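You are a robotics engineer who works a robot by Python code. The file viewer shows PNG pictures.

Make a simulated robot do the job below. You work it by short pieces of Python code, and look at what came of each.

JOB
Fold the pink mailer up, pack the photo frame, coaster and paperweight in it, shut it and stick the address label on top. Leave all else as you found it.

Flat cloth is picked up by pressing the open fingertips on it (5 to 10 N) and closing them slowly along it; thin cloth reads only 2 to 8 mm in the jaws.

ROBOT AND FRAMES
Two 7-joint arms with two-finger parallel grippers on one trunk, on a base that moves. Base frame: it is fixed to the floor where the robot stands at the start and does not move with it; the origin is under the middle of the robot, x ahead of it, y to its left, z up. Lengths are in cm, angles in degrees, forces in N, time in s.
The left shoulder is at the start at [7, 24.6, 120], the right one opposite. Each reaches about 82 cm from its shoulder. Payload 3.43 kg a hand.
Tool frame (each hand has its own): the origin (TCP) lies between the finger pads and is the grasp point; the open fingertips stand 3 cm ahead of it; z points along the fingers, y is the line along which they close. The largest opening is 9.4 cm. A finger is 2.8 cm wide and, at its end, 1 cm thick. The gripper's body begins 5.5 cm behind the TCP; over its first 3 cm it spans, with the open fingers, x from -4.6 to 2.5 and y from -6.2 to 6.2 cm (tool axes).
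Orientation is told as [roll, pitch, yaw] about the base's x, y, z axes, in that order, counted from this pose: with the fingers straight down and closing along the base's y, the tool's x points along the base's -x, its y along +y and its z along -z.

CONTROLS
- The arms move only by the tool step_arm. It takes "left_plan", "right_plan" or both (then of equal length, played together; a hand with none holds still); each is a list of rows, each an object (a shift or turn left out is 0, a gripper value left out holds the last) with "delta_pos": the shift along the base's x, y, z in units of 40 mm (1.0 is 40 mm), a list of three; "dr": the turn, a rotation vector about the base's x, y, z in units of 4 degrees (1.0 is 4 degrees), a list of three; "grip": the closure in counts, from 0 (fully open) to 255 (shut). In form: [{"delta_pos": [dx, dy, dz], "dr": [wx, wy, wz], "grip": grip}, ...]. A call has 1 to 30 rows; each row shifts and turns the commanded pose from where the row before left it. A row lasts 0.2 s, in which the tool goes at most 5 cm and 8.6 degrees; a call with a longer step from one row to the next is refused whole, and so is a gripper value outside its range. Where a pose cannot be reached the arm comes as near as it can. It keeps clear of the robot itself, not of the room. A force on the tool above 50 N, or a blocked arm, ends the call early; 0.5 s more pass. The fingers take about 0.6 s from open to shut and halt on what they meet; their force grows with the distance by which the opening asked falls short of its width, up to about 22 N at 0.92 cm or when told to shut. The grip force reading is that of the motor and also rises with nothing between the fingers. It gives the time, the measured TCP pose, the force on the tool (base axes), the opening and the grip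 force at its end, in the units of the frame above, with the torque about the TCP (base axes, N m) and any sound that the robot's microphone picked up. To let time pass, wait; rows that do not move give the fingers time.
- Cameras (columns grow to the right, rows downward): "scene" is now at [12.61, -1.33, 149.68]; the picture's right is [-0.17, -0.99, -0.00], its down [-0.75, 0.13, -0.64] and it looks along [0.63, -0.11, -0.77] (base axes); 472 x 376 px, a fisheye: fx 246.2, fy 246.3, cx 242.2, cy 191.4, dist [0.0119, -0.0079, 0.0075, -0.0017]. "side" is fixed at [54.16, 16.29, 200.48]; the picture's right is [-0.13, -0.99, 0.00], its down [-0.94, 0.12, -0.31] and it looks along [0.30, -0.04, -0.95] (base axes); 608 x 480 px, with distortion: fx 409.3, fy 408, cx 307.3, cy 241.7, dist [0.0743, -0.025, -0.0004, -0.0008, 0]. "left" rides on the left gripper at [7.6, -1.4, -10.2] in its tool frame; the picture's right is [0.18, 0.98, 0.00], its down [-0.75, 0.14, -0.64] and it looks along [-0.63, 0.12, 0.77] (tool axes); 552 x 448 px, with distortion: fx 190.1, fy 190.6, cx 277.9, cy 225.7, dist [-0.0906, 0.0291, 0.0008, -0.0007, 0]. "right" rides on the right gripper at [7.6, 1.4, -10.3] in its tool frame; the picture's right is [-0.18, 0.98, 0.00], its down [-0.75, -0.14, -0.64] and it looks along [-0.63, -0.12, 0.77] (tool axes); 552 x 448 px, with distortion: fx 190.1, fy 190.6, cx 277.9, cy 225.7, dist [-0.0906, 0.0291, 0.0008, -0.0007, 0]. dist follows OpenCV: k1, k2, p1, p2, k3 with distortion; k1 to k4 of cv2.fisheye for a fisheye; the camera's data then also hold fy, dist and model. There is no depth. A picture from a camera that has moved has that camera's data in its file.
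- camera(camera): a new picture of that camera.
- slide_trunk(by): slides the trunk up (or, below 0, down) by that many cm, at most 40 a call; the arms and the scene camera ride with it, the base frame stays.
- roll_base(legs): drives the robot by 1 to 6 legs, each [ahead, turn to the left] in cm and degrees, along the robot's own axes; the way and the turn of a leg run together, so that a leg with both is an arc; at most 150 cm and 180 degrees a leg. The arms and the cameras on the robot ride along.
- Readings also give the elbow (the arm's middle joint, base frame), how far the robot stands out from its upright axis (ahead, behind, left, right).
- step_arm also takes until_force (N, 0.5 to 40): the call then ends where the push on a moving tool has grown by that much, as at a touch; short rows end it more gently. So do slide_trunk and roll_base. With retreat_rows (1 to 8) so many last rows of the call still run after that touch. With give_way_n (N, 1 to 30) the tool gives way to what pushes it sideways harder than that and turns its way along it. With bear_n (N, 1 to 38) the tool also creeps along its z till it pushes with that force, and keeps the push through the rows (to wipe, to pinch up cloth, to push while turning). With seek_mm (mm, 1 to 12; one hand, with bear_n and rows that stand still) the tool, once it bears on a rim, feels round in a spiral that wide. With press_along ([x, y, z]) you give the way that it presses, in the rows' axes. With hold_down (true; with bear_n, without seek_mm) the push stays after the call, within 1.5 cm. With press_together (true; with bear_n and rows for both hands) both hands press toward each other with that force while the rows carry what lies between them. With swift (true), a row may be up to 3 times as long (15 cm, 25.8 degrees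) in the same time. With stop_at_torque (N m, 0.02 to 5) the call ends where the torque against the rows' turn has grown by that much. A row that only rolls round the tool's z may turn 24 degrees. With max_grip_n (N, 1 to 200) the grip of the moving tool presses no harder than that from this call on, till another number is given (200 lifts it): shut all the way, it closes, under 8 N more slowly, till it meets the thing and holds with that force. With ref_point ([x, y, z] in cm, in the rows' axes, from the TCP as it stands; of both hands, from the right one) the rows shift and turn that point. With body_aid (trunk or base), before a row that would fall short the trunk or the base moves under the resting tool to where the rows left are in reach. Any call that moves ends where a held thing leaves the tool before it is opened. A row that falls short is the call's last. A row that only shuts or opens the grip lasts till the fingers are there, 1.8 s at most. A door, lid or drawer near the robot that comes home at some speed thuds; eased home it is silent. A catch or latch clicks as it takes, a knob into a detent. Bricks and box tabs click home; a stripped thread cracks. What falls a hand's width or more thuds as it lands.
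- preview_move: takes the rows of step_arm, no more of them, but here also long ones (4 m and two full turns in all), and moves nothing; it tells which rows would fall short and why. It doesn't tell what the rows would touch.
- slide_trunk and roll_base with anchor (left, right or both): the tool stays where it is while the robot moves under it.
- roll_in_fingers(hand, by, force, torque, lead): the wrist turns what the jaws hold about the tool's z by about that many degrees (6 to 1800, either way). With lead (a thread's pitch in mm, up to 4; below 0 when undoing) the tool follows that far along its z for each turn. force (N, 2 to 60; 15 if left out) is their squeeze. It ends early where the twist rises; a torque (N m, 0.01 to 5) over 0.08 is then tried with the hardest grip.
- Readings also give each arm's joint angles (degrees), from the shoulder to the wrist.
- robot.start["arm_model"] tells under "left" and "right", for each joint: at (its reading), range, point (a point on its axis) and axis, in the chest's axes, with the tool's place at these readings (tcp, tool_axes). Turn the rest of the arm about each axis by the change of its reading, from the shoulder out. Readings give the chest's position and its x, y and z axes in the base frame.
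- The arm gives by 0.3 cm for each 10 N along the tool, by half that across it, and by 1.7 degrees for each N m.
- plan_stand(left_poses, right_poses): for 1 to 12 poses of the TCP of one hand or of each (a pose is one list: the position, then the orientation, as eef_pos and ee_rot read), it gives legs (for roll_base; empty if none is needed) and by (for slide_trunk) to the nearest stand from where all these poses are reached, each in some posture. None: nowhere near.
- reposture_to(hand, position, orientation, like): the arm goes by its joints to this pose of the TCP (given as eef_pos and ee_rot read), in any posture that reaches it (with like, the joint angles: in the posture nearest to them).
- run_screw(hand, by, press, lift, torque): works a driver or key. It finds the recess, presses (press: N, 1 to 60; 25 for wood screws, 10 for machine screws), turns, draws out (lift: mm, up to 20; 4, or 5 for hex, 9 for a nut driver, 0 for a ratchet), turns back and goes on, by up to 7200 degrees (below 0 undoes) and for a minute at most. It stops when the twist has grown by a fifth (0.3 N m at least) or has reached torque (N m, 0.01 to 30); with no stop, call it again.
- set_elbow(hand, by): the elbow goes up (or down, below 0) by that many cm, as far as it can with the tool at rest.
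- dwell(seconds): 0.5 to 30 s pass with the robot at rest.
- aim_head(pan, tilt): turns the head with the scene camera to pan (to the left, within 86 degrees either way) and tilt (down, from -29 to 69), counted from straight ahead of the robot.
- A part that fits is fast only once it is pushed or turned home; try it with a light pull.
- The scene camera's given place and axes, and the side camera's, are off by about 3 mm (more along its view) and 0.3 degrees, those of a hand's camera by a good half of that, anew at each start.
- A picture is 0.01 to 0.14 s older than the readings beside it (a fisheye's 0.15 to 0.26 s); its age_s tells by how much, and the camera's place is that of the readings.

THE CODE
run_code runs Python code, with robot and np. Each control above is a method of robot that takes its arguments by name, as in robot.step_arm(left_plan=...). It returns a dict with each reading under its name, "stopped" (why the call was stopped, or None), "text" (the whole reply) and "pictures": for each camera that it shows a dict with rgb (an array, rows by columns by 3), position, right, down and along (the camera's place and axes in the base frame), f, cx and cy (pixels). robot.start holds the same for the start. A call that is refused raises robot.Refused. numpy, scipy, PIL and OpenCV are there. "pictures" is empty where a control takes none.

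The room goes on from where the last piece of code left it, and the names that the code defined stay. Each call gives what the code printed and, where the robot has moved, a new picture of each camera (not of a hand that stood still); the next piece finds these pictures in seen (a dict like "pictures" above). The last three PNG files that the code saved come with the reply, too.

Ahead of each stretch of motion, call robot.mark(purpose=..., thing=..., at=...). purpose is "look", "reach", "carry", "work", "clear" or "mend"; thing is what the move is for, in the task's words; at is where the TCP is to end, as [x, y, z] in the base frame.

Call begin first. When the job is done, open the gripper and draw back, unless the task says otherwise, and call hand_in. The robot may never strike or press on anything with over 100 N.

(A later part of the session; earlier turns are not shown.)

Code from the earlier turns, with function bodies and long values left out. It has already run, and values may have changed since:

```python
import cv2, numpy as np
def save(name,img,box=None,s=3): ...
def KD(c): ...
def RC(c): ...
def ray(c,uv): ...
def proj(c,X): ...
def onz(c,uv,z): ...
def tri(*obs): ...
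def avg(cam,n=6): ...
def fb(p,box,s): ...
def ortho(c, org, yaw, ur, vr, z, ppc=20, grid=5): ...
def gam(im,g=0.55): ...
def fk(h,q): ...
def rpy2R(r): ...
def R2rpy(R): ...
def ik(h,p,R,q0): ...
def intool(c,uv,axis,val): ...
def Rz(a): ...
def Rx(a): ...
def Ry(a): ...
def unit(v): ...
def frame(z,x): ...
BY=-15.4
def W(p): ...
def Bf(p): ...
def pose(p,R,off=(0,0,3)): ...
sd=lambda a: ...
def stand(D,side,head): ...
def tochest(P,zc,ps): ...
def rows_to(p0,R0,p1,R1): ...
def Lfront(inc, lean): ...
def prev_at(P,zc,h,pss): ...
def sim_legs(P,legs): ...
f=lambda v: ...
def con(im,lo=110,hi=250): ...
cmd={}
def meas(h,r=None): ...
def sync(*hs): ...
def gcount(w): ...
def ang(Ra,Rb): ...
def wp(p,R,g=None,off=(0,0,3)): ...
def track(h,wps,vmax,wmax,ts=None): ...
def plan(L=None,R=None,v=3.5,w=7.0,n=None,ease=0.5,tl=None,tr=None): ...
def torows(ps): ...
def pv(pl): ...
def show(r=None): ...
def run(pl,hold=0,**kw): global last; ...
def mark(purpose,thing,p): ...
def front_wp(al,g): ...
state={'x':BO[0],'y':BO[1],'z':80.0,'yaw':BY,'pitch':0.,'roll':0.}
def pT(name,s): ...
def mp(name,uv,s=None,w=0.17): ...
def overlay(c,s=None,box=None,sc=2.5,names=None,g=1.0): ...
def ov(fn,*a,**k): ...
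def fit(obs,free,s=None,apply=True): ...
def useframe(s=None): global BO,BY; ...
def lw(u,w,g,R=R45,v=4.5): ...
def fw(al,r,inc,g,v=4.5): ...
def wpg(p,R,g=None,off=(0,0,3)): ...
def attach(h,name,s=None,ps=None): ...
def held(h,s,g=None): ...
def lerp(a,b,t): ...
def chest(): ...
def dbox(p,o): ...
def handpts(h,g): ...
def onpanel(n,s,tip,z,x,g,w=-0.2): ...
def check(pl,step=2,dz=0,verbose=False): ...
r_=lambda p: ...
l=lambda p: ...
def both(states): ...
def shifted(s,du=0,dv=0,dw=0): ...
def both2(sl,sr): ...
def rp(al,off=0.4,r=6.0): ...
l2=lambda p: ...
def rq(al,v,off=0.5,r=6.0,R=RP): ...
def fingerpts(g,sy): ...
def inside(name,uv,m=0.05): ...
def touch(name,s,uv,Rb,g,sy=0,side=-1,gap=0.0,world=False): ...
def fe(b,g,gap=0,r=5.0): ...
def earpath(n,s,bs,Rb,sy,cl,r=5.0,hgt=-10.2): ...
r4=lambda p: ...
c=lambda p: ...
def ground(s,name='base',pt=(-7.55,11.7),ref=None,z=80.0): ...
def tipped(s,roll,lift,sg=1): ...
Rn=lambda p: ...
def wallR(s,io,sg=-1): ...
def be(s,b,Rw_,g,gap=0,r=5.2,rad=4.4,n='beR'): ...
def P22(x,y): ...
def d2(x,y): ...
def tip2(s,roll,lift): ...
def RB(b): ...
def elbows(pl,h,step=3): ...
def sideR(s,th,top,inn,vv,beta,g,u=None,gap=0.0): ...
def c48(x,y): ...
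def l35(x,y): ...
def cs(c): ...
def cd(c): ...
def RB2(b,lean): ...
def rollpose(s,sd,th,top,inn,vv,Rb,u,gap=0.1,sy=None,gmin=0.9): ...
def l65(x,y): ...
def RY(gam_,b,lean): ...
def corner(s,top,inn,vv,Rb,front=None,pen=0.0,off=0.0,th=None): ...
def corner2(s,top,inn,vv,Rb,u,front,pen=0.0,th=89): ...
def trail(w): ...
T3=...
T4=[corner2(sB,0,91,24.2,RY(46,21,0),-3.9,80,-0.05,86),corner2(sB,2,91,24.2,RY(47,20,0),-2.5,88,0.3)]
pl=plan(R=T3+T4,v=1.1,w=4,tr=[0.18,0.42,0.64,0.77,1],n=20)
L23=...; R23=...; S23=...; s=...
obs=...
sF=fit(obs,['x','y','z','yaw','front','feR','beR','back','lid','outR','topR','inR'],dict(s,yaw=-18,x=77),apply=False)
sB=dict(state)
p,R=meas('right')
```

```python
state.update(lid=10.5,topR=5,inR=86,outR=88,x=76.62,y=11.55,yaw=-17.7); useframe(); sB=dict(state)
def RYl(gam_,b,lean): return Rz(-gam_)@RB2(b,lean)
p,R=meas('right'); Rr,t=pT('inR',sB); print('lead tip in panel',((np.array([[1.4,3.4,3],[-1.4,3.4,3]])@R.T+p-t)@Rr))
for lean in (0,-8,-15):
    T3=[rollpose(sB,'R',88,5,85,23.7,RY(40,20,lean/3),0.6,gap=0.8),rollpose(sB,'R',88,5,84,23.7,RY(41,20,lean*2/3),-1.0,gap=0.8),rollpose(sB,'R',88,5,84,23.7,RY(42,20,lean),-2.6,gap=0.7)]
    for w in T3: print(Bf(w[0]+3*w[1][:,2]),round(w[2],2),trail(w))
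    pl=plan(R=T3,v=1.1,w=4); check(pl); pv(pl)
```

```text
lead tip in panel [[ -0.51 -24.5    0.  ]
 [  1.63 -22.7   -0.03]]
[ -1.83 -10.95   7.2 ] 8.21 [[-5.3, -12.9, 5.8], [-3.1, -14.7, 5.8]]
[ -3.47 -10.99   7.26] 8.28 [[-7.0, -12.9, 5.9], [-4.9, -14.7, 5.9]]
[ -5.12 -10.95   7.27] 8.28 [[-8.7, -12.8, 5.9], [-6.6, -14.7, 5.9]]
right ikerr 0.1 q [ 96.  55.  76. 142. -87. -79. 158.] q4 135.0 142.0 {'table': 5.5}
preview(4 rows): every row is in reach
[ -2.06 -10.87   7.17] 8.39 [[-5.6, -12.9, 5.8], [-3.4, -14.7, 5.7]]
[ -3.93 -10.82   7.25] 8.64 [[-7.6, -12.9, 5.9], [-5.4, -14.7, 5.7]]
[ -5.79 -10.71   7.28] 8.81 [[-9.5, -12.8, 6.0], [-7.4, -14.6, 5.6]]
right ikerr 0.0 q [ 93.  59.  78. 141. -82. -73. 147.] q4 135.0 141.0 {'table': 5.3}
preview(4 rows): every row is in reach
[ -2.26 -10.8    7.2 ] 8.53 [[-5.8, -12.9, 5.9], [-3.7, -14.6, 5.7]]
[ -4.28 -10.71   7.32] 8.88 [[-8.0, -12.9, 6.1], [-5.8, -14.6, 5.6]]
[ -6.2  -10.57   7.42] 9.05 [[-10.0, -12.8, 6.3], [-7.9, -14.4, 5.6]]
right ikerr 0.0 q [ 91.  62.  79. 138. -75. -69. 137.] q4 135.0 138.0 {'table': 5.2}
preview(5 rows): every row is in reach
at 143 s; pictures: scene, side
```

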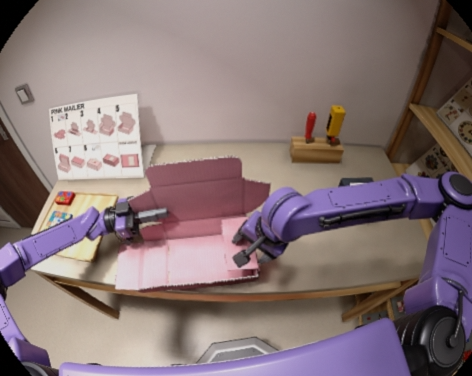

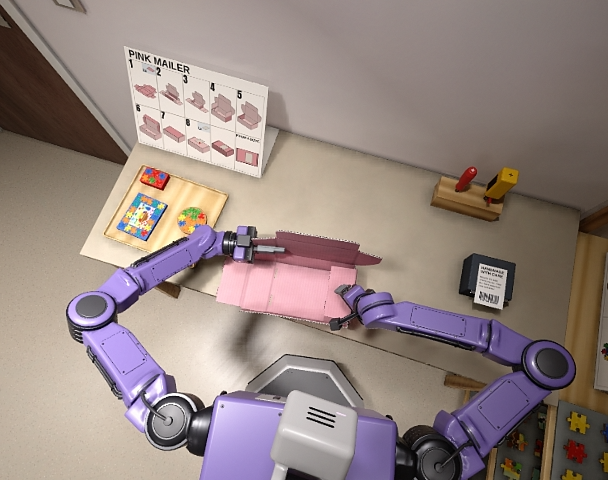

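```python
pL,RL=cmd['left']; Rb=Rz(BY)
R1=Rb@Rx(2.5)@Rb.T@RL
p1=pL+Rb@np.array([0,0,-0.22]); p2=pL+Rb@np.array([-1.35,0,-0.2])
Lw=[(p1,R1,None),(p2,R1,None),(p2,R1,None)]
T3=[(*cmd['right'],None),rollpose(sB,'R',88,5,85,23.6,RY(40,20,-2),0.9,gap=0.8),rollpose(sB,'R',88,5,84,23.45,RY(41,20,-7),-1.0,gap=0.8),rollpose(sB,'R',88,5,84,23.35,RY(43,20,-13),-3.0,gap=0.7)]
for w in T3[1:]: print(Bf(w[0]+3*w[1][:,2]),round(w[2],2),trail(w))
pl=plan(L=Lw,R=T3,v=1.1,w=4,tl=[0.15,0.4,1],tr=[0.3,0.5,0.75,1],n=18); check(pl)
if pv(pl):
    mark('mend','bring the trailing finger round the front corner of the mailer',pl['right'][-1][0])
    run(pl,hold=2)
    s=dict(sB,back=88,lid=3)
    S24=avg('scene',5); L24=avg('left',3); R24=avg('right',4)
    ov('a.png',R24,s,sc=2.2); ov('b.png',L24,s,box=(60,0,400,180),sc=3.5); ov('c.png',cs(S24),s,box=(100,130,350,300),sc=4.8)
```

```text
[ -1.66 -10.94   7.18] 8.21 [[-5.1, -12.9, 5.9], [-3.0, -14.7, 5.8]]
[ -3.95 -10.9    7.32] 8.39 [[-7.5, -12.9, 6.1], [-5.4, -14.6, 5.8]]
[ -6.45 -10.78   7.41] 8.69 [[-10.2, -12.8, 6.3], [-8.1, -14.5, 5.7]]
left ikerr 0.0 q [  88.   60.   62.   97.   33.  -63. -110.] q4 93.0 97.0 {'table': 2.1, 'tray': 5.4, 'coaster': 6.5}
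right ikerr 0.0 q [ 92.  62.  79. 140. -78. -70. 141.] q4 135.0 140.0 {'table': 5.3}
preview(18 rows): every row is in reach
t 147.4 stopped: None []
  l tip [ 7.38  8.79 12.69] z [ 0.09 -1.   -0.03] x [ 0.03  0.03 -1.  ] F [2.47 0.47 8.8 ] T [-0.02 -0.08 -0.17] w 0.68 gf 21.7 dev 0.42 0.6 q [  88.   60.   62.   97.   34.  -63. -111.]
  r tip [ -6.48 -10.55   7.69] z [ 0.07  0.39 -0.92] x [-0.77  0.61  0.21] F [-0.64 -0.62  1.  ] T [ 0.02 -0.02 -0.03] w 8.69 gf 0.1 dev 0.37 0.3 q [ 92.  61.  79. 140. -78. -70. 142.]
  >> left joints allow a turn about the tool's z of: [70.0, -300.0]
  >> right joints allow a turn about the tool's z of: [30.0, -310.0]
at 147 s; pictures: scene, right, left, side, a.png, b.png, c.png
```

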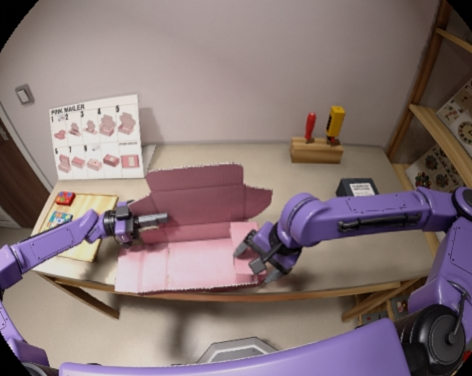

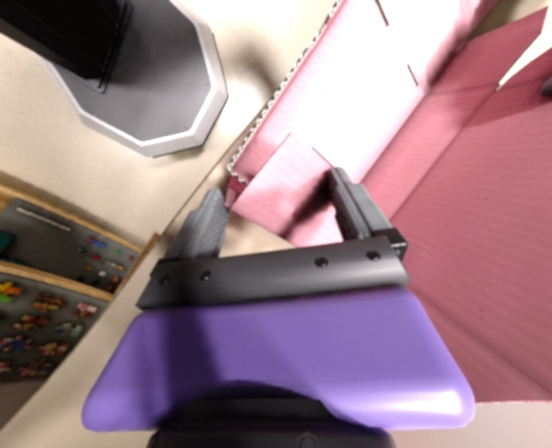

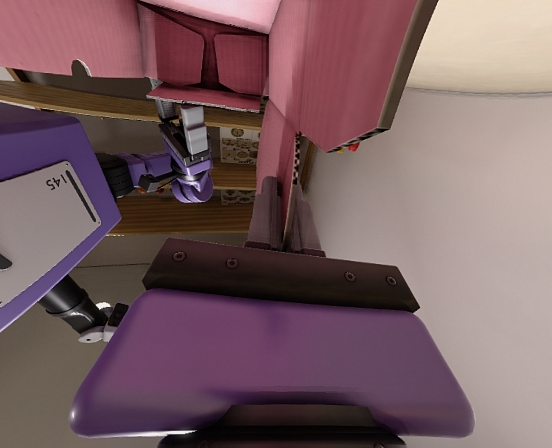

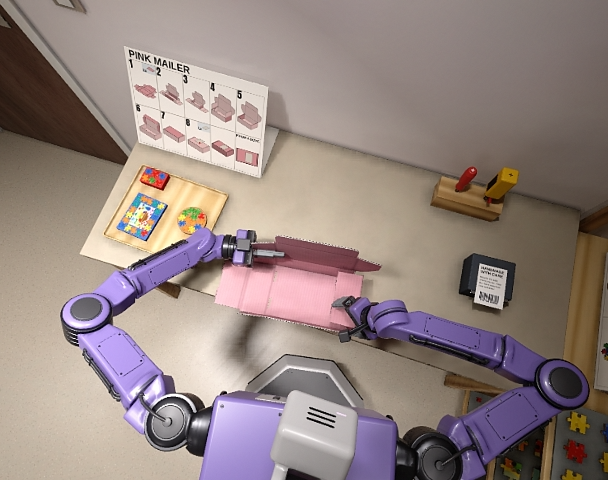

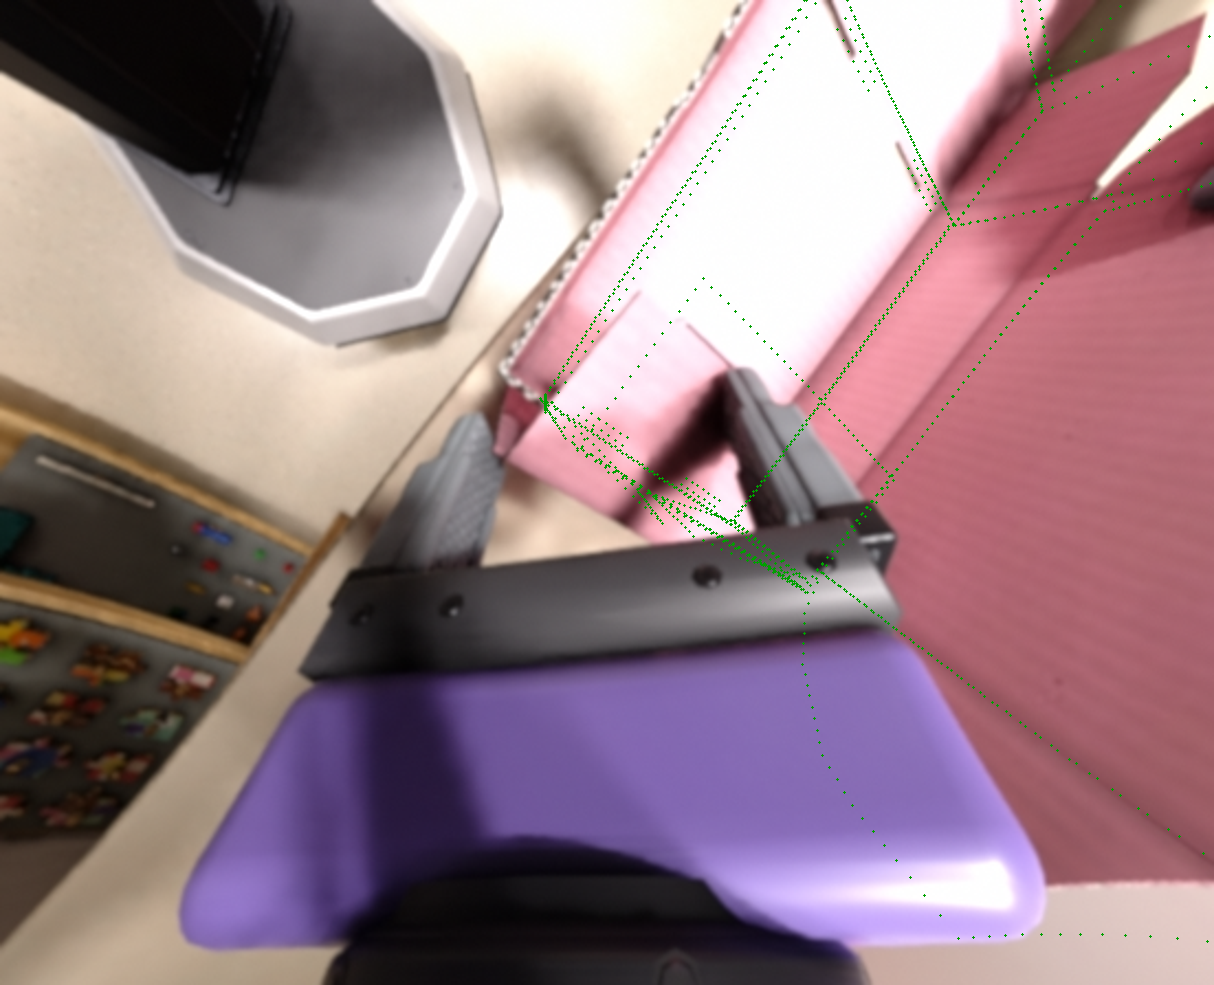

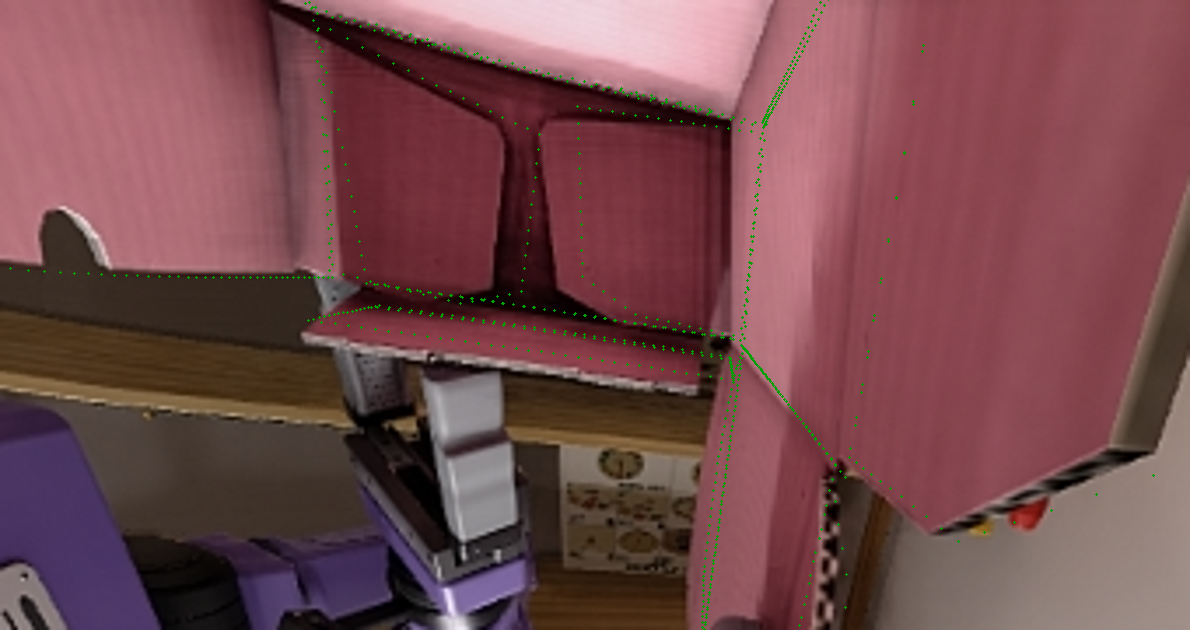

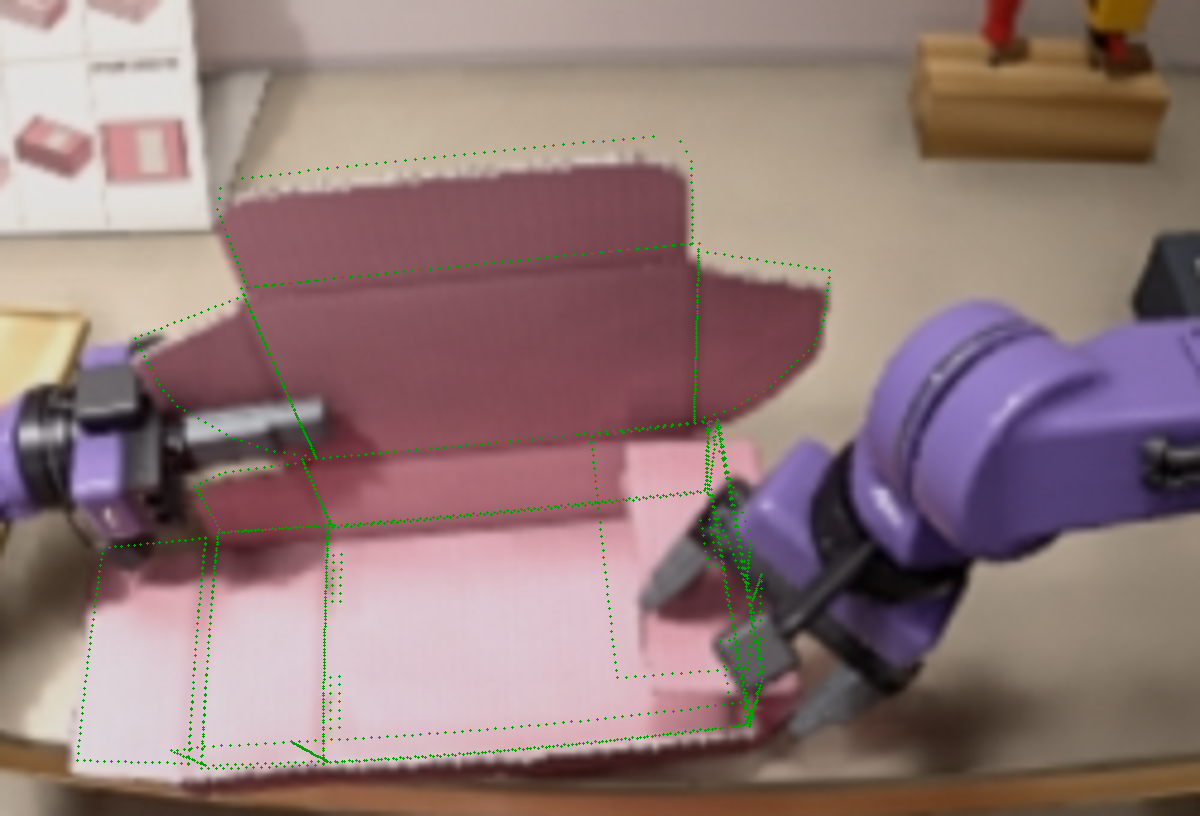

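```python
obs=[(L24,'feR',(-7.85,-18.5),l35(504,127)),(L24,'feR',(-13.1,-18.5),l35(492,289)),(L24,'front',(-14.75,-11.45),l35(298,270)),(L24,'beR',(7.85,-18.5),l35(540,122)),(L24,'beR',(13.1,-18.5),l35(556,287)),(L24,'inR',(-7.05,-26.7),l35(304,336)),(L24,'inR',(7.05,-26.7),l35(698,390)),(L24,'front',(-14.75,0),l35(75,265)),(L24,'beL',(13.1,18.5),l35(1112,445)),(L24,'beL',(14.25,16.2),l35(928,533)),(L24,'base',(7.55,-11.6),l35(732,119)),(L24,'base',(-7.55,-11.6),l35(274,2)),(L24,'inR',(-7.3,-19.65),l35(360,288)),
(R24,'base',(5.5,10.9),P22(917,187)),(R24,'base',(2.4,10.9),P22(898,143)),(R24,'base',(-2.4,10.9),P22(853,55)),(R24,'inR',(-5.5,-27),P22(688,325)),(R24,'inR',(-7.3,-19.65),P22(510,461)),(R24,'inR',(-7.05,-26.7),P22(641,291)),(R24,'front',(-14.75,-11.45),P22(503,372)),(R24,'outR',(-7.65,-18.85),P22(495,452)),(R24,'base',(7.55,11.6),P22(945,205)),
(cs(S24),'inL',(-7.05,26.7),c48(70,775)),(cs(S24),'base',(7.55,11.6),c48(325,535)),(cs(S24),'inR',(7.05,-26.7),c48(624,445)),(cs(S24),'inR',(-7.05,-26.7),c48(652,690)),(cs(S24),'inR',(7.3,-19.65),c48(752,440)),(cs(S24),'lid',(29.75,10.6),c48(248,297)),(cs(S24),'lid',(29.75,-10.6),c48(692,258))]
sF=fit(obs,['x','y','z','yaw','front','feR','beR','back','lid','outR','topR','inR'],dict(s,outR=75,inR=95,x=75.8),apply=False)
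ov('a.png',R24,sF,box=(170,90,430,290),sc=4.5); ov('b.png',L24,sF,box=(60,0,400,180),sc=3.5)
state.update(sF); state.update(z=80.15); useframe(); sB=dict(state); show()
p,R=meas('right'); g=8.69; print(trail((p,R,g)), Bf(np.array([[x,g/2-0.15,3] for x in(1.4,-1.4)])@R.T+p))
Rr,t=pT('inR',sF); print('lead tip in panel',((np.array([[x,g/2+y,3] for x in(1.4,-1.4) for y in(-0.15,1)])@R.T+p-t)@Rr))
print('outer front edge',Bf(mp('outR',[(-7.65,-17.9),(-7.65,-18.85)],sF,0)),'front corner',Bf(mp('front',[(-13.7,-11.55),(-14.75,-11.55)],sF,0)))
```

```text
{'x': np.float64(75.44), 'y': np.float64(12.18), 'z': np.float64(80.11), 'yaw': np.float64(-18.13), 'front': np.float64(80.02), 'feR': np.float64(77.0), 'beR': np.float64(85.5), 'back': np.float64(80.69), 'lid': np.float64(10.94), 'outR': np.float64(70.78), 'topR': np.float64(26.26), 'inR': np.float64(72.59)} res [1.9 2.3 2.  1.5 2.9 2.5 1.8 3.1 2.4 1.8 2.  5.7 1.1 3.5 1.7 4.2 1.4 3.2 4.7 7.5 4.3 0.8 0.7 1.8 1.  1.5 0.9 2.4 1.1]
t 147.4 stopped: None []
  l tip [ 8.63  8.62 12.69] z [ 0.1  -0.99 -0.03] x [ 0.03  0.03 -1.  ] F [2.47 0.49 8.8 ] T [-0.02 -0.08 -0.17] w 0.68 gf 21.7 dev 0.42 0.6 q [  88.   60.   62.   97.   34.  -63. -111.]
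  r tip [ -5.09 -10.83   7.69] z [ 0.06  0.39 -0.92] x [-0.77  0.6   0.21] F [-0.64 -0.63  1.  ] T [ 0.02 -0.02 -0.03] w 8.69 gf 0.1 dev 0.37 0.3 q [ 92.  61.  79. 140. -78. -70. 142.]
  >> left joints allow a turn about the tool's z of: [70.0, -300.0]
  >> right joints allow a turn about the tool's z of: [30.0, -310.0]
[[-8.8, -12.9, 6.5], [-6.7, -14.6, 6.0]] [[-3.51 -7.08  9.42]
 [-1.35 -8.77  8.84]]
lead tip in panel [[ -3.51 -26.71  -0.32]
 [ -2.78 -27.57  -0.56]
 [ -1.35 -24.95  -0.05]
 [ -0.62 -25.81  -0.3 ]]
outer front edge [[ -7.65 -13.83   6.03]
 [ -7.65 -14.14   6.92]] front corner [[ -8.7  -11.55   6.24]
 [ -8.89 -11.55   7.28]]
at 147 s; pictures: a.png, b.png
```

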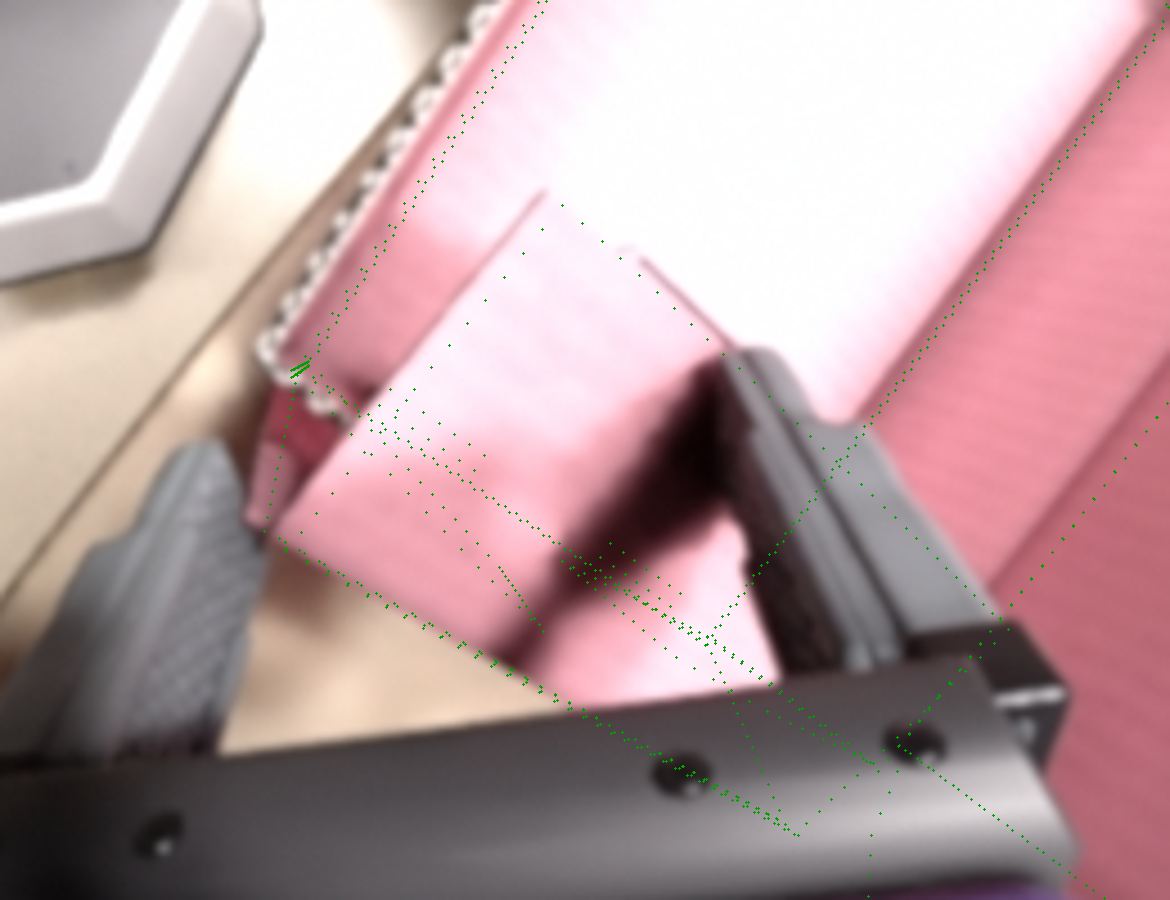

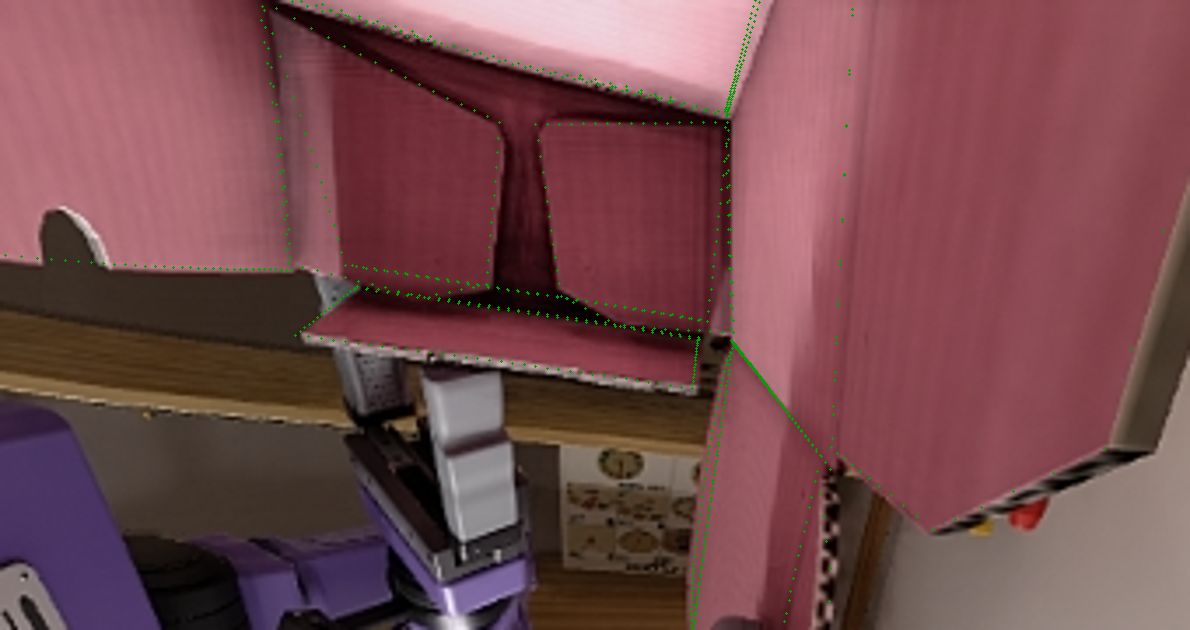

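```python
sB=shifted(dict(sB,topR=10,inR=88),du=-0.15); state.update(sB); useframe()
p,R=meas('right'); print('now',trail((p,R,8.69)),Bf(p+3*R[:,2]))
def lead(w): return Bf(np.array([[x,w[2]/2-0.15,3] for x in(1.4,-1.4)])@w[1].T+w[0]).round(1).tolist()
for b2,ga,be_,la in ((12,45,22,-10),(18,47,22,-8),(10,47,26,-14)):
    Rb=Rx(b2)@RY(ga,be_,la); print(b2,ga,be_,la,'y',Rb[:,1].round(2),'x',Rb[:,0].round(2),'z',Rb[:,2].round(2))
    a=corner2(sB,10,86,24.0,Rb,-1.5,80,0,78); print('   ',trail(a),lead(a))
    b=corner2(sB,8,84,23.5,Rb,-1.5,80,0,85); print('   ',trail(b),lead(b))
    c_=corner2(sB,8,84,23.5,Rb,-1.5,88,0.1,89); print('   ',trail(c_),lead(c_))
    check(plan(R=[a,b,c_],v=1,w=3))
```

```text
now [[-8.7, -12.9, 6.5], [-6.5, -14.6, 6.0]] [ -4.94 -10.83   7.69]
12 45 22 -10 y [0.66 0.56 0.5 ] x [-0.74  0.6   0.29] z [ 0.14  0.57 -0.81]
g 8.2 front corner x,gap,z 1.9 0.42 2.9 | outer 0.2 0.0 2.8 tip [ -4.89 -10.66   7.07]
    [[-8.5, -12.0, 5.5], [-6.4, -13.7, 4.7]] [[-3.3, -7.6, 9.5], [-1.3, -9.3, 8.6]]
g 8.2 front corner x,gap,z 1.4 0.0 2.9 | outer 0.2 0.05 2.9 tip [ -4.92 -10.11   6.98]
    [[-8.5, -11.5, 5.4], [-6.5, -13.2, 4.6]] [[-3.4, -7.1, 9.4], [-1.3, -8.7, 8.5]]
g 8.2 front corner x,gap,z 0.3 -0.01 3.0 | outer -0.0 -0.1 2.9 tip [-4.99 -9.49  6.74]
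    [[-8.6, -10.9, 5.2], [-6.5, -12.6, 4.3]] [[-3.4, -6.4, 9.1], [-1.4, -8.1, 8.3]]
right ikerr 0.5 q [ 88.  67.  75. 142. -92. -52. 138.] q4 140.0 142.0 {'table': 3.8}
18 47 22 -8 y [0.68 0.49 0.55] x [-0.71  0.62  0.34] z [ 0.18  0.62 -0.76]
g 8.6 front corner x,gap,z 1.1 0.33 2.9 | outer -0.4 0.0 2.9 tip [ -5.13 -10.34   6.84]
    [[-8.9, -11.5, 5.0], [-6.9, -13.2, 4.1]] [[-3.3, -7.5, 9.6], [-1.3, -9.2, 8.7]]
g 8.6 front corner x,gap,z 0.6 0.0 2.9 | outer -0.4 0.04 2.9 tip [-5.17 -9.83  6.73]
    [[-9.0, -11.0, 4.9], [-7.0, -12.7, 4.0]] [[-3.4, -7.0, 9.5], [-1.4, -8.7, 8.6]]
g 8.8 front corner x,gap,z -0.4 0.08 3.0 | outer -0.8 -0.1 3.0 tip [-5.27 -9.24  6.45]
    [[-9.1, -10.4, 4.6], [-7.1, -12.2, 3.6]] [[-3.4, -6.3, 9.3], [-1.4, -8.0, 8.3]]
right ikerr 1.0 q [ 89.  68.  70. 142. -97. -44. 137.] q4 140.0 142.0 {'table': 3.0}
10 47 26 -14 y [0.66 0.53 0.54] x [-0.74  0.59  0.32] z [ 0.15  0.61 -0.78]
g 8.5 front corner x,gap,z 1.6 0.48 2.9 | outer -0.1 0.0 3.0 tip [ -5.02 -10.53   6.91]
    [[-8.7, -11.9, 5.2], [-6.7, -13.5, 4.3]] [[-3.4, -7.6, 9.6], [-1.3, -9.2, 8.7]]
g 8.4 front corner x,gap,z 1.1 0.0 2.8 | outer -0.0 0.03 2.9 tip [-5.02 -9.99  6.84]
    [[-8.7, -11.3, 5.1], [-6.6, -12.9, 4.2]] [[-3.4, -7.0, 9.5], [-1.3, -8.7, 8.6]]
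g 8.5 front corner x,gap,z 0.0 0.09 3.0 | outer -0.3 -0.1 3.0 tip [-5.12 -9.4   6.56]
    [[-8.9, -10.8, 4.8], [-6.8, -12.4, 3.9]] [[-3.5, -6.4, 9.2], [-1.4, -8.1, 8.3]]
right ikerr 0.6 q [ 87.  69.  74. 142. -93. -47. 134.] q4 140.0 142.0 {'table': 3.3}
at 147 s; pictures: none, as the robot has not moved
```

```python
def Ryz(y,zu):
    y=unit(y); a=np.array([1,0,0.]); e1=unit(a-y*(a@y)); e2=np.cross(y,e1); e2*=-np.sign(e2[2]); c1=zu/e1[0]; z=c1*e1+np.sqrt(1-c1**2)*e2
    return np.c_[np.cross(y,z),y,z]
Ra=Ryz((0.67,0.54,0.50),0.06); Rb_=Ryz((0.69,0.50,0.53),0.07); print(Ra.T.round(2),Rb_.T.round(2))
a=corner2(sB,10,86,24.2,Ra,-1.7,80,0,76); print('   ',trail(a),lead(a))
b=corner2(sB,8,85,23.6,Rb_,-1.9,80,0,83); print('   ',trail(b),lead(b))
pl=plan(R=[a,b],v=0.6,w=3); check(pl); pv(pl)
```

```text
[[-0.74  0.55  0.4 ]
 [ 0.67  0.54  0.5 ]
 [ 0.06  0.64 -0.77]] [[-0.72  0.54  0.43]
 [ 0.69  0.5   0.53]
 [ 0.07  0.68 -0.73]]
g 8.2 front corner x,gap,z 1.6 0.64 3.0 | outer -0.4 -0.0 2.9 tip [ -5.29 -10.63   7.34]
    [[-9.0, -12.0, 5.9], [-6.9, -13.5, 4.8]] [[-3.7, -7.7, 9.9], [-1.6, -9.3, 8.8]]
g 8.1 front corner x,gap,z 0.6 0.17 2.9 | outer -0.8 0.0 3.0 tip [-5.54 -9.97  7.15]
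    [[-9.2, -11.2, 5.7], [-7.2, -12.7, 4.5]] [[-3.9, -7.3, 9.8], [-1.9, -8.8, 8.6]]
right ikerr 0.0 q [ 81.  74.  78. 142. -83. -44. 123.] q4 140.0 142.0 {'table': 3.9}
preview(7 rows): every row is in reach
at 147 s; pictures: scene, side
```

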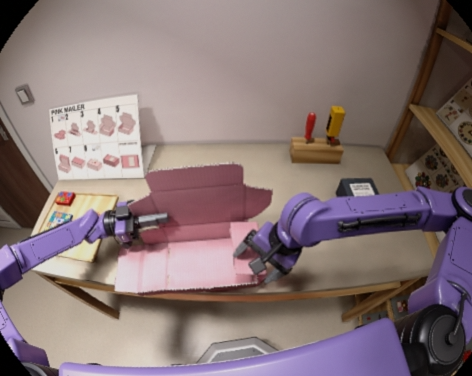

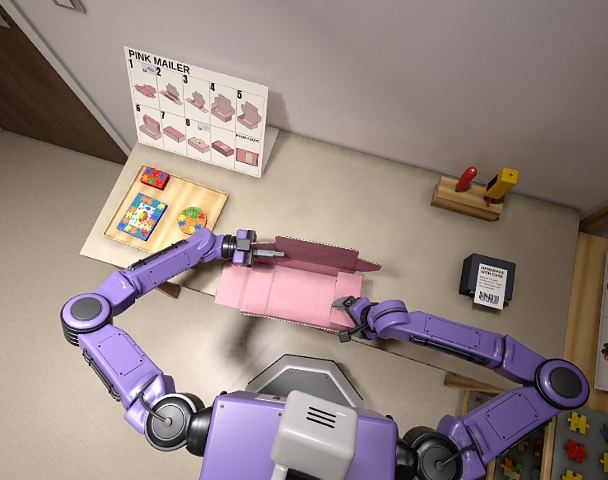

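```python
b2=corner2(sB,8,85,23.6,Rb_,-1.9,80,0.1,86); print('   ',trail(b2),lead(b2))
c_=corner2(shifted(sB,du=0.7),8,85,23.6,Rb_,-1.8,88,0.25,89); print('   ',trail(c_),lead(c_))
pl=plan(R=[a,b,c_],v=0.6,w=3,n=14); check(pl)
mark('mend','push the front and right walls of the mailer upright at their corner',pl['right'][-1][0])
run(pl,hold=2)
s=shifted(dict(sB,front=88,outR=89,topR=8,inR=85,back=85,lid=6,feR=89,beR=89),du=0.6)
S25=avg('scene',5); L25=avg('left',3); R25=avg('right',4)
ov('a.png',R25,s,box=(170,90,430,290),sc=4.5); ov('b.png',L25,s,box=(60,0,400,180),sc=3.5); ov('c.png',cs(S25),s,box=(100,130,350,300),sc=4.8)
```

```text
g 8.2 front corner x,gap,z 0.1 -0.1 2.9 | outer -1.0 -0.09 3.0 tip [-5.59 -9.53  6.96]
    [[-9.3, -10.7, 5.5], [-7.3, -12.3, 4.3]] [[-3.9, -6.8, 9.6], [-1.9, -8.3, 8.4]]
g 8.3 front corner x,gap,z -0.7 0.03 2.9 | outer -1.1 -0.25 3.0 tip [-4.84 -9.12  6.74]
    [[-8.6, -10.4, 5.2], [-6.6, -11.9, 4.0]] [[-3.1, -6.4, 9.5], [-1.1, -7.9, 8.2]]
right ikerr 0.0 q [ 81.  71.  79. 140. -85. -44. 124.] q4 140.0 142.0 {'table': 3.4}
t 150.7 stopped: None []
  l tip [ 8.82  8.79 12.71] z [ 0.11 -0.99 -0.03] x [ 0.03  0.04 -1.  ] F [2.36 3.09 7.4 ] T [ 0.57 -0.04  0.  ] w 0.67 gf 21.8 dev 0.46 0.5 q [  88.   60.   62.   97.   34.  -63. -111.]
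  r tip [-4.82 -9.08  6.96] z [ 0.07  0.67 -0.74] x [-0.72  0.54  0.43] F [-3.41 -5.01  3.2 ] T [-0.26  0.2   0.02] w 8.3 gf 2.1 dev 0.25 0.6 q [ 82.  71.  78. 140. -84. -44. 125.]
  >> right joints allow a turn about the tool's z of: [40.0, -290.0]
at 151 s; pictures: scene, right, left, side, a.png, b.png, c.png
```

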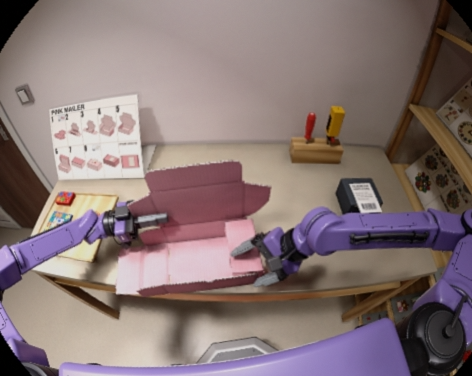

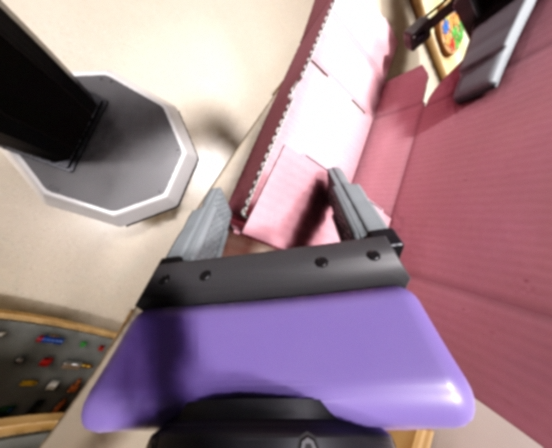

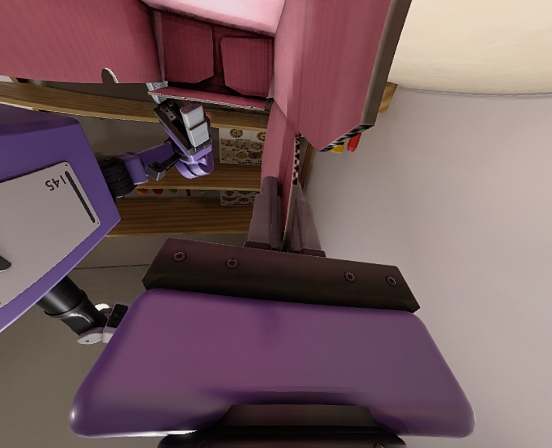

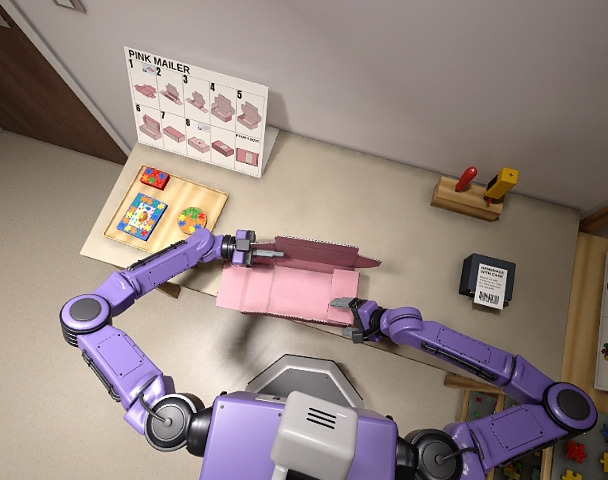

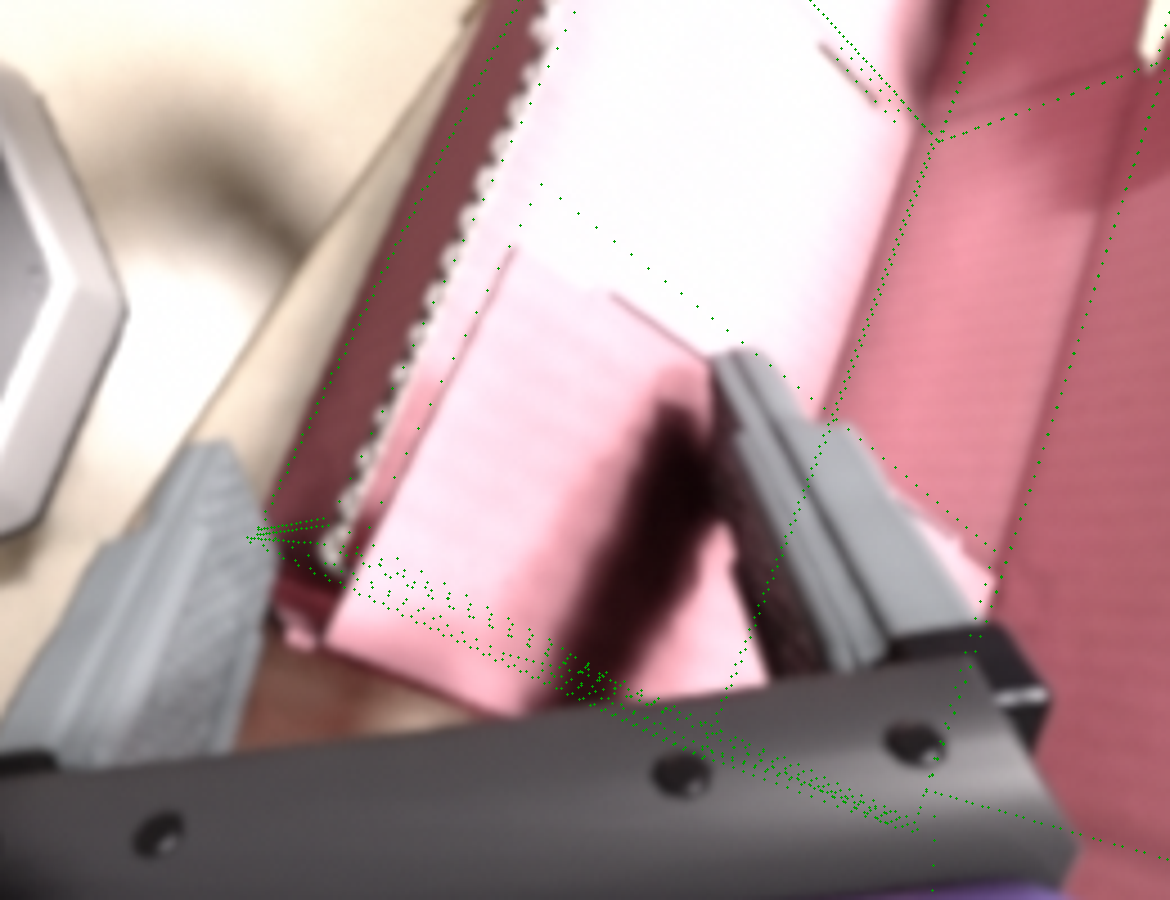

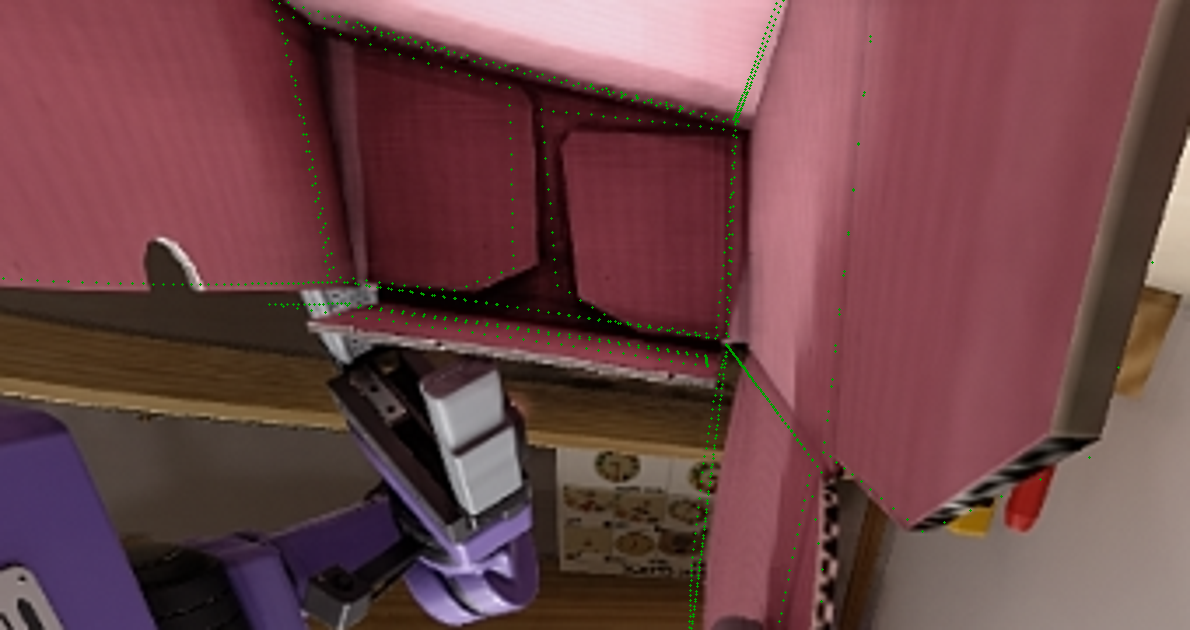

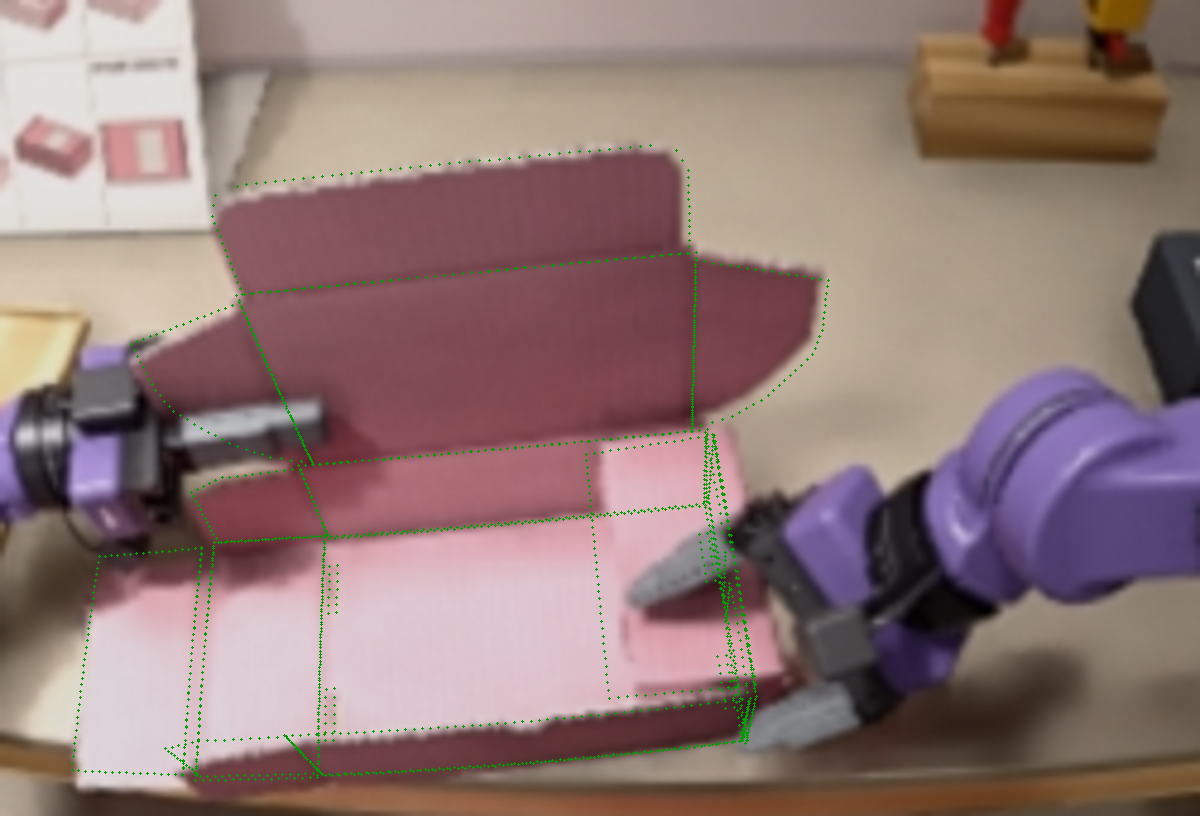

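```python
def r45(x,y): return (170+(x+.5)/4.5-.5,90+(y+.5)/4.5-.5)
obs=[(L25,'feR',(-7.85,-18.5),l35(535,95)),(L25,'feR',(-13.1,-18.5),l35(539,264)),(L25,'front',(-14.75,-11.45),l35(357,286)),(L25,'beR',(7.85,-18.5),l35(562,133)),(L25,'beR',(13.1,-18.5),l35(577,296)),(L25,'inR',(-7.05,-26.7),l35(306,324)),(L25,'inR',(7.05,-26.7),l35(718,385)),(L25,'front',(-14.75,0),l35(175,288)),(L25,'beL',(13.1,18.5),l35(1056,434)),(L25,'beL',(14.25,16.2),l35(906,527)),(L25,'base',(7.55,-11.6),l35(750,129)),(L25,'inR',(-7.3,-19.65),l35(380,305)),
(R25,'base',(5.5,10.9),r45(877,104)),(R25,'base',(2.4,10.9),r45(822,45)),(R25,'inR',(-5.5,-27),r45(612,294)),(R25,'inR',(-7.3,-19.65),r45(327,643)),(R25,'inR',(-7.05,-26.7),r45(515,248)),(R25,'inR',(7.05,-26.7),r45(995,582)),(R25,'front',(-14.75,-11.45),r45(328,558)),(R25,'outR',(-7.65,-18.85),r45(293,640)),(R25,'base',(7.55,11.6),r45(920,112)),
(cs(S25),'inL',(-7.05,26.7),c48(77,785)),(cs(S25),'base',(7.55,11.6),c48(325,537)),(cs(S25),'inR',(7.05,-26.7),c48(600,440)),(cs(S25),'inR',(-7.05,-26.7),c48(634,686)),(cs(S25),'inR',(7.3,-19.65),c48(732,425)),(cs(S25),'inR',(-7.3,-19.65),c48(780,672)),(cs(S25),'lid',(29.75,10.6),c48(244,297)),(cs(S25),'lid',(29.75,-10.6),c48(688,250))]
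sF=fit(obs,['x','y','z','roll','yaw','front','feR','beR','back','lid','outR','topR','inR'],dict(s,outR=78,inR=90),apply=False)
ov('a.png',R25,sF,box=(170,90,430,290),sc=4.5); ov('b.png',L25,sF,box=(60,0,400,180),sc=3.5)
state.update(sF); state.update(z=80.15,roll=0); useframe(); sB=dict(state); show()
p,R=meas('right'); g=8.3; print(trail((p,R,g)),lead((p,R,g)))
Rr,t=pT('inR',sF); print('lead tip in panel',((np.array([[x,g/2+y,3] for x in(1.4,-1.4) for y in(-0.15,1)])@R.T+p-t)@Rr))
print('outer edge in tool',((mp('outR',[(-7.65,-11.7-h) for h in(3,4,5,6,7.15)],sF,0)-p)@R).round(1)); print('front corner in tool',((mp('front',[(-7.55-h,-11.55) for h in(3,4,5,6,7.15)],sF,0)-p)@R).round(1))
```

```text
{'x': np.float64(75.81), 'y': np.float64(11.94), 'z': np.float64(80.16), 'roll': np.float64(-0.2), 'yaw': np.float64(-16.15), 'front': np.float64(90.29), 'feR': np.float64(74.91), 'beR': np.float64(81.87), 'back': np.float64(81.7), 'lid': np.float64(10.32), 'outR': np.float64(79.29), 'topR': np.float64(23.89), 'inR': np.float64(73.78)} res [3.1 2.2 1.3 0.7 1.2 2.1 3.1 3.3 0.9 1.  1.7 2.5 2.6 1.8 1.7 3.1 3.4 2.9 6.4 2.8 4.5 0.2 1.3 1.1 0.9 0.7 0.7 2.8 1.1]
t 150.7 stopped: None []
  l tip [ 8.56  8.61 12.71] z [ 0.07 -1.   -0.03] x [ 0.03  0.03 -1.  ] F [2.46 3.   7.4 ] T [ 0.57 -0.06  0.  ] w 0.67 gf 21.8 dev 0.46 0.5 q [  88.   60.   62.   97.   34.  -63. -111.]
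  r tip [-5.7  -8.77  6.96] z [ 0.09  0.67 -0.74] x [-0.7   0.57  0.43] F [-3.58 -4.89  3.2 ] T [-0.26  0.21  0.02] w 8.3 gf 2.1 dev 0.25 0.6 q [ 82.  71.  78. 140. -84. -44. 125.]
  >> right joints allow a turn about the tool's z of: [40.0, -290.0]
[[-9.5, -9.9, 5.5], [-7.5, -11.5, 4.3]] [[-3.9, -6.1, 9.6], [-1.9, -7.6, 8.4]]
lead tip in panel [[ -3.86 -26.48  -1.12]
 [ -3.05 -27.07  -1.69]
 [ -1.89 -24.84   0.  ]
 [ -1.08 -25.42  -0.57]]
outer edge in tool [[-2.3 -5.   3.2]
 [-1.9 -4.6  2.4]
 [-1.6 -4.2  1.5]
 [-1.3 -3.8  0.7]
 [-0.9 -3.3 -0.3]]
front corner in tool [[-1.8 -4.6  3.7]
 [-1.4 -4.1  3. ]
 [-0.9 -3.5  2.2]
 [-0.5 -3.   1.5]
 [-0.  -2.4  0.6]]
at 151 s; pictures: a.png, b.png
```

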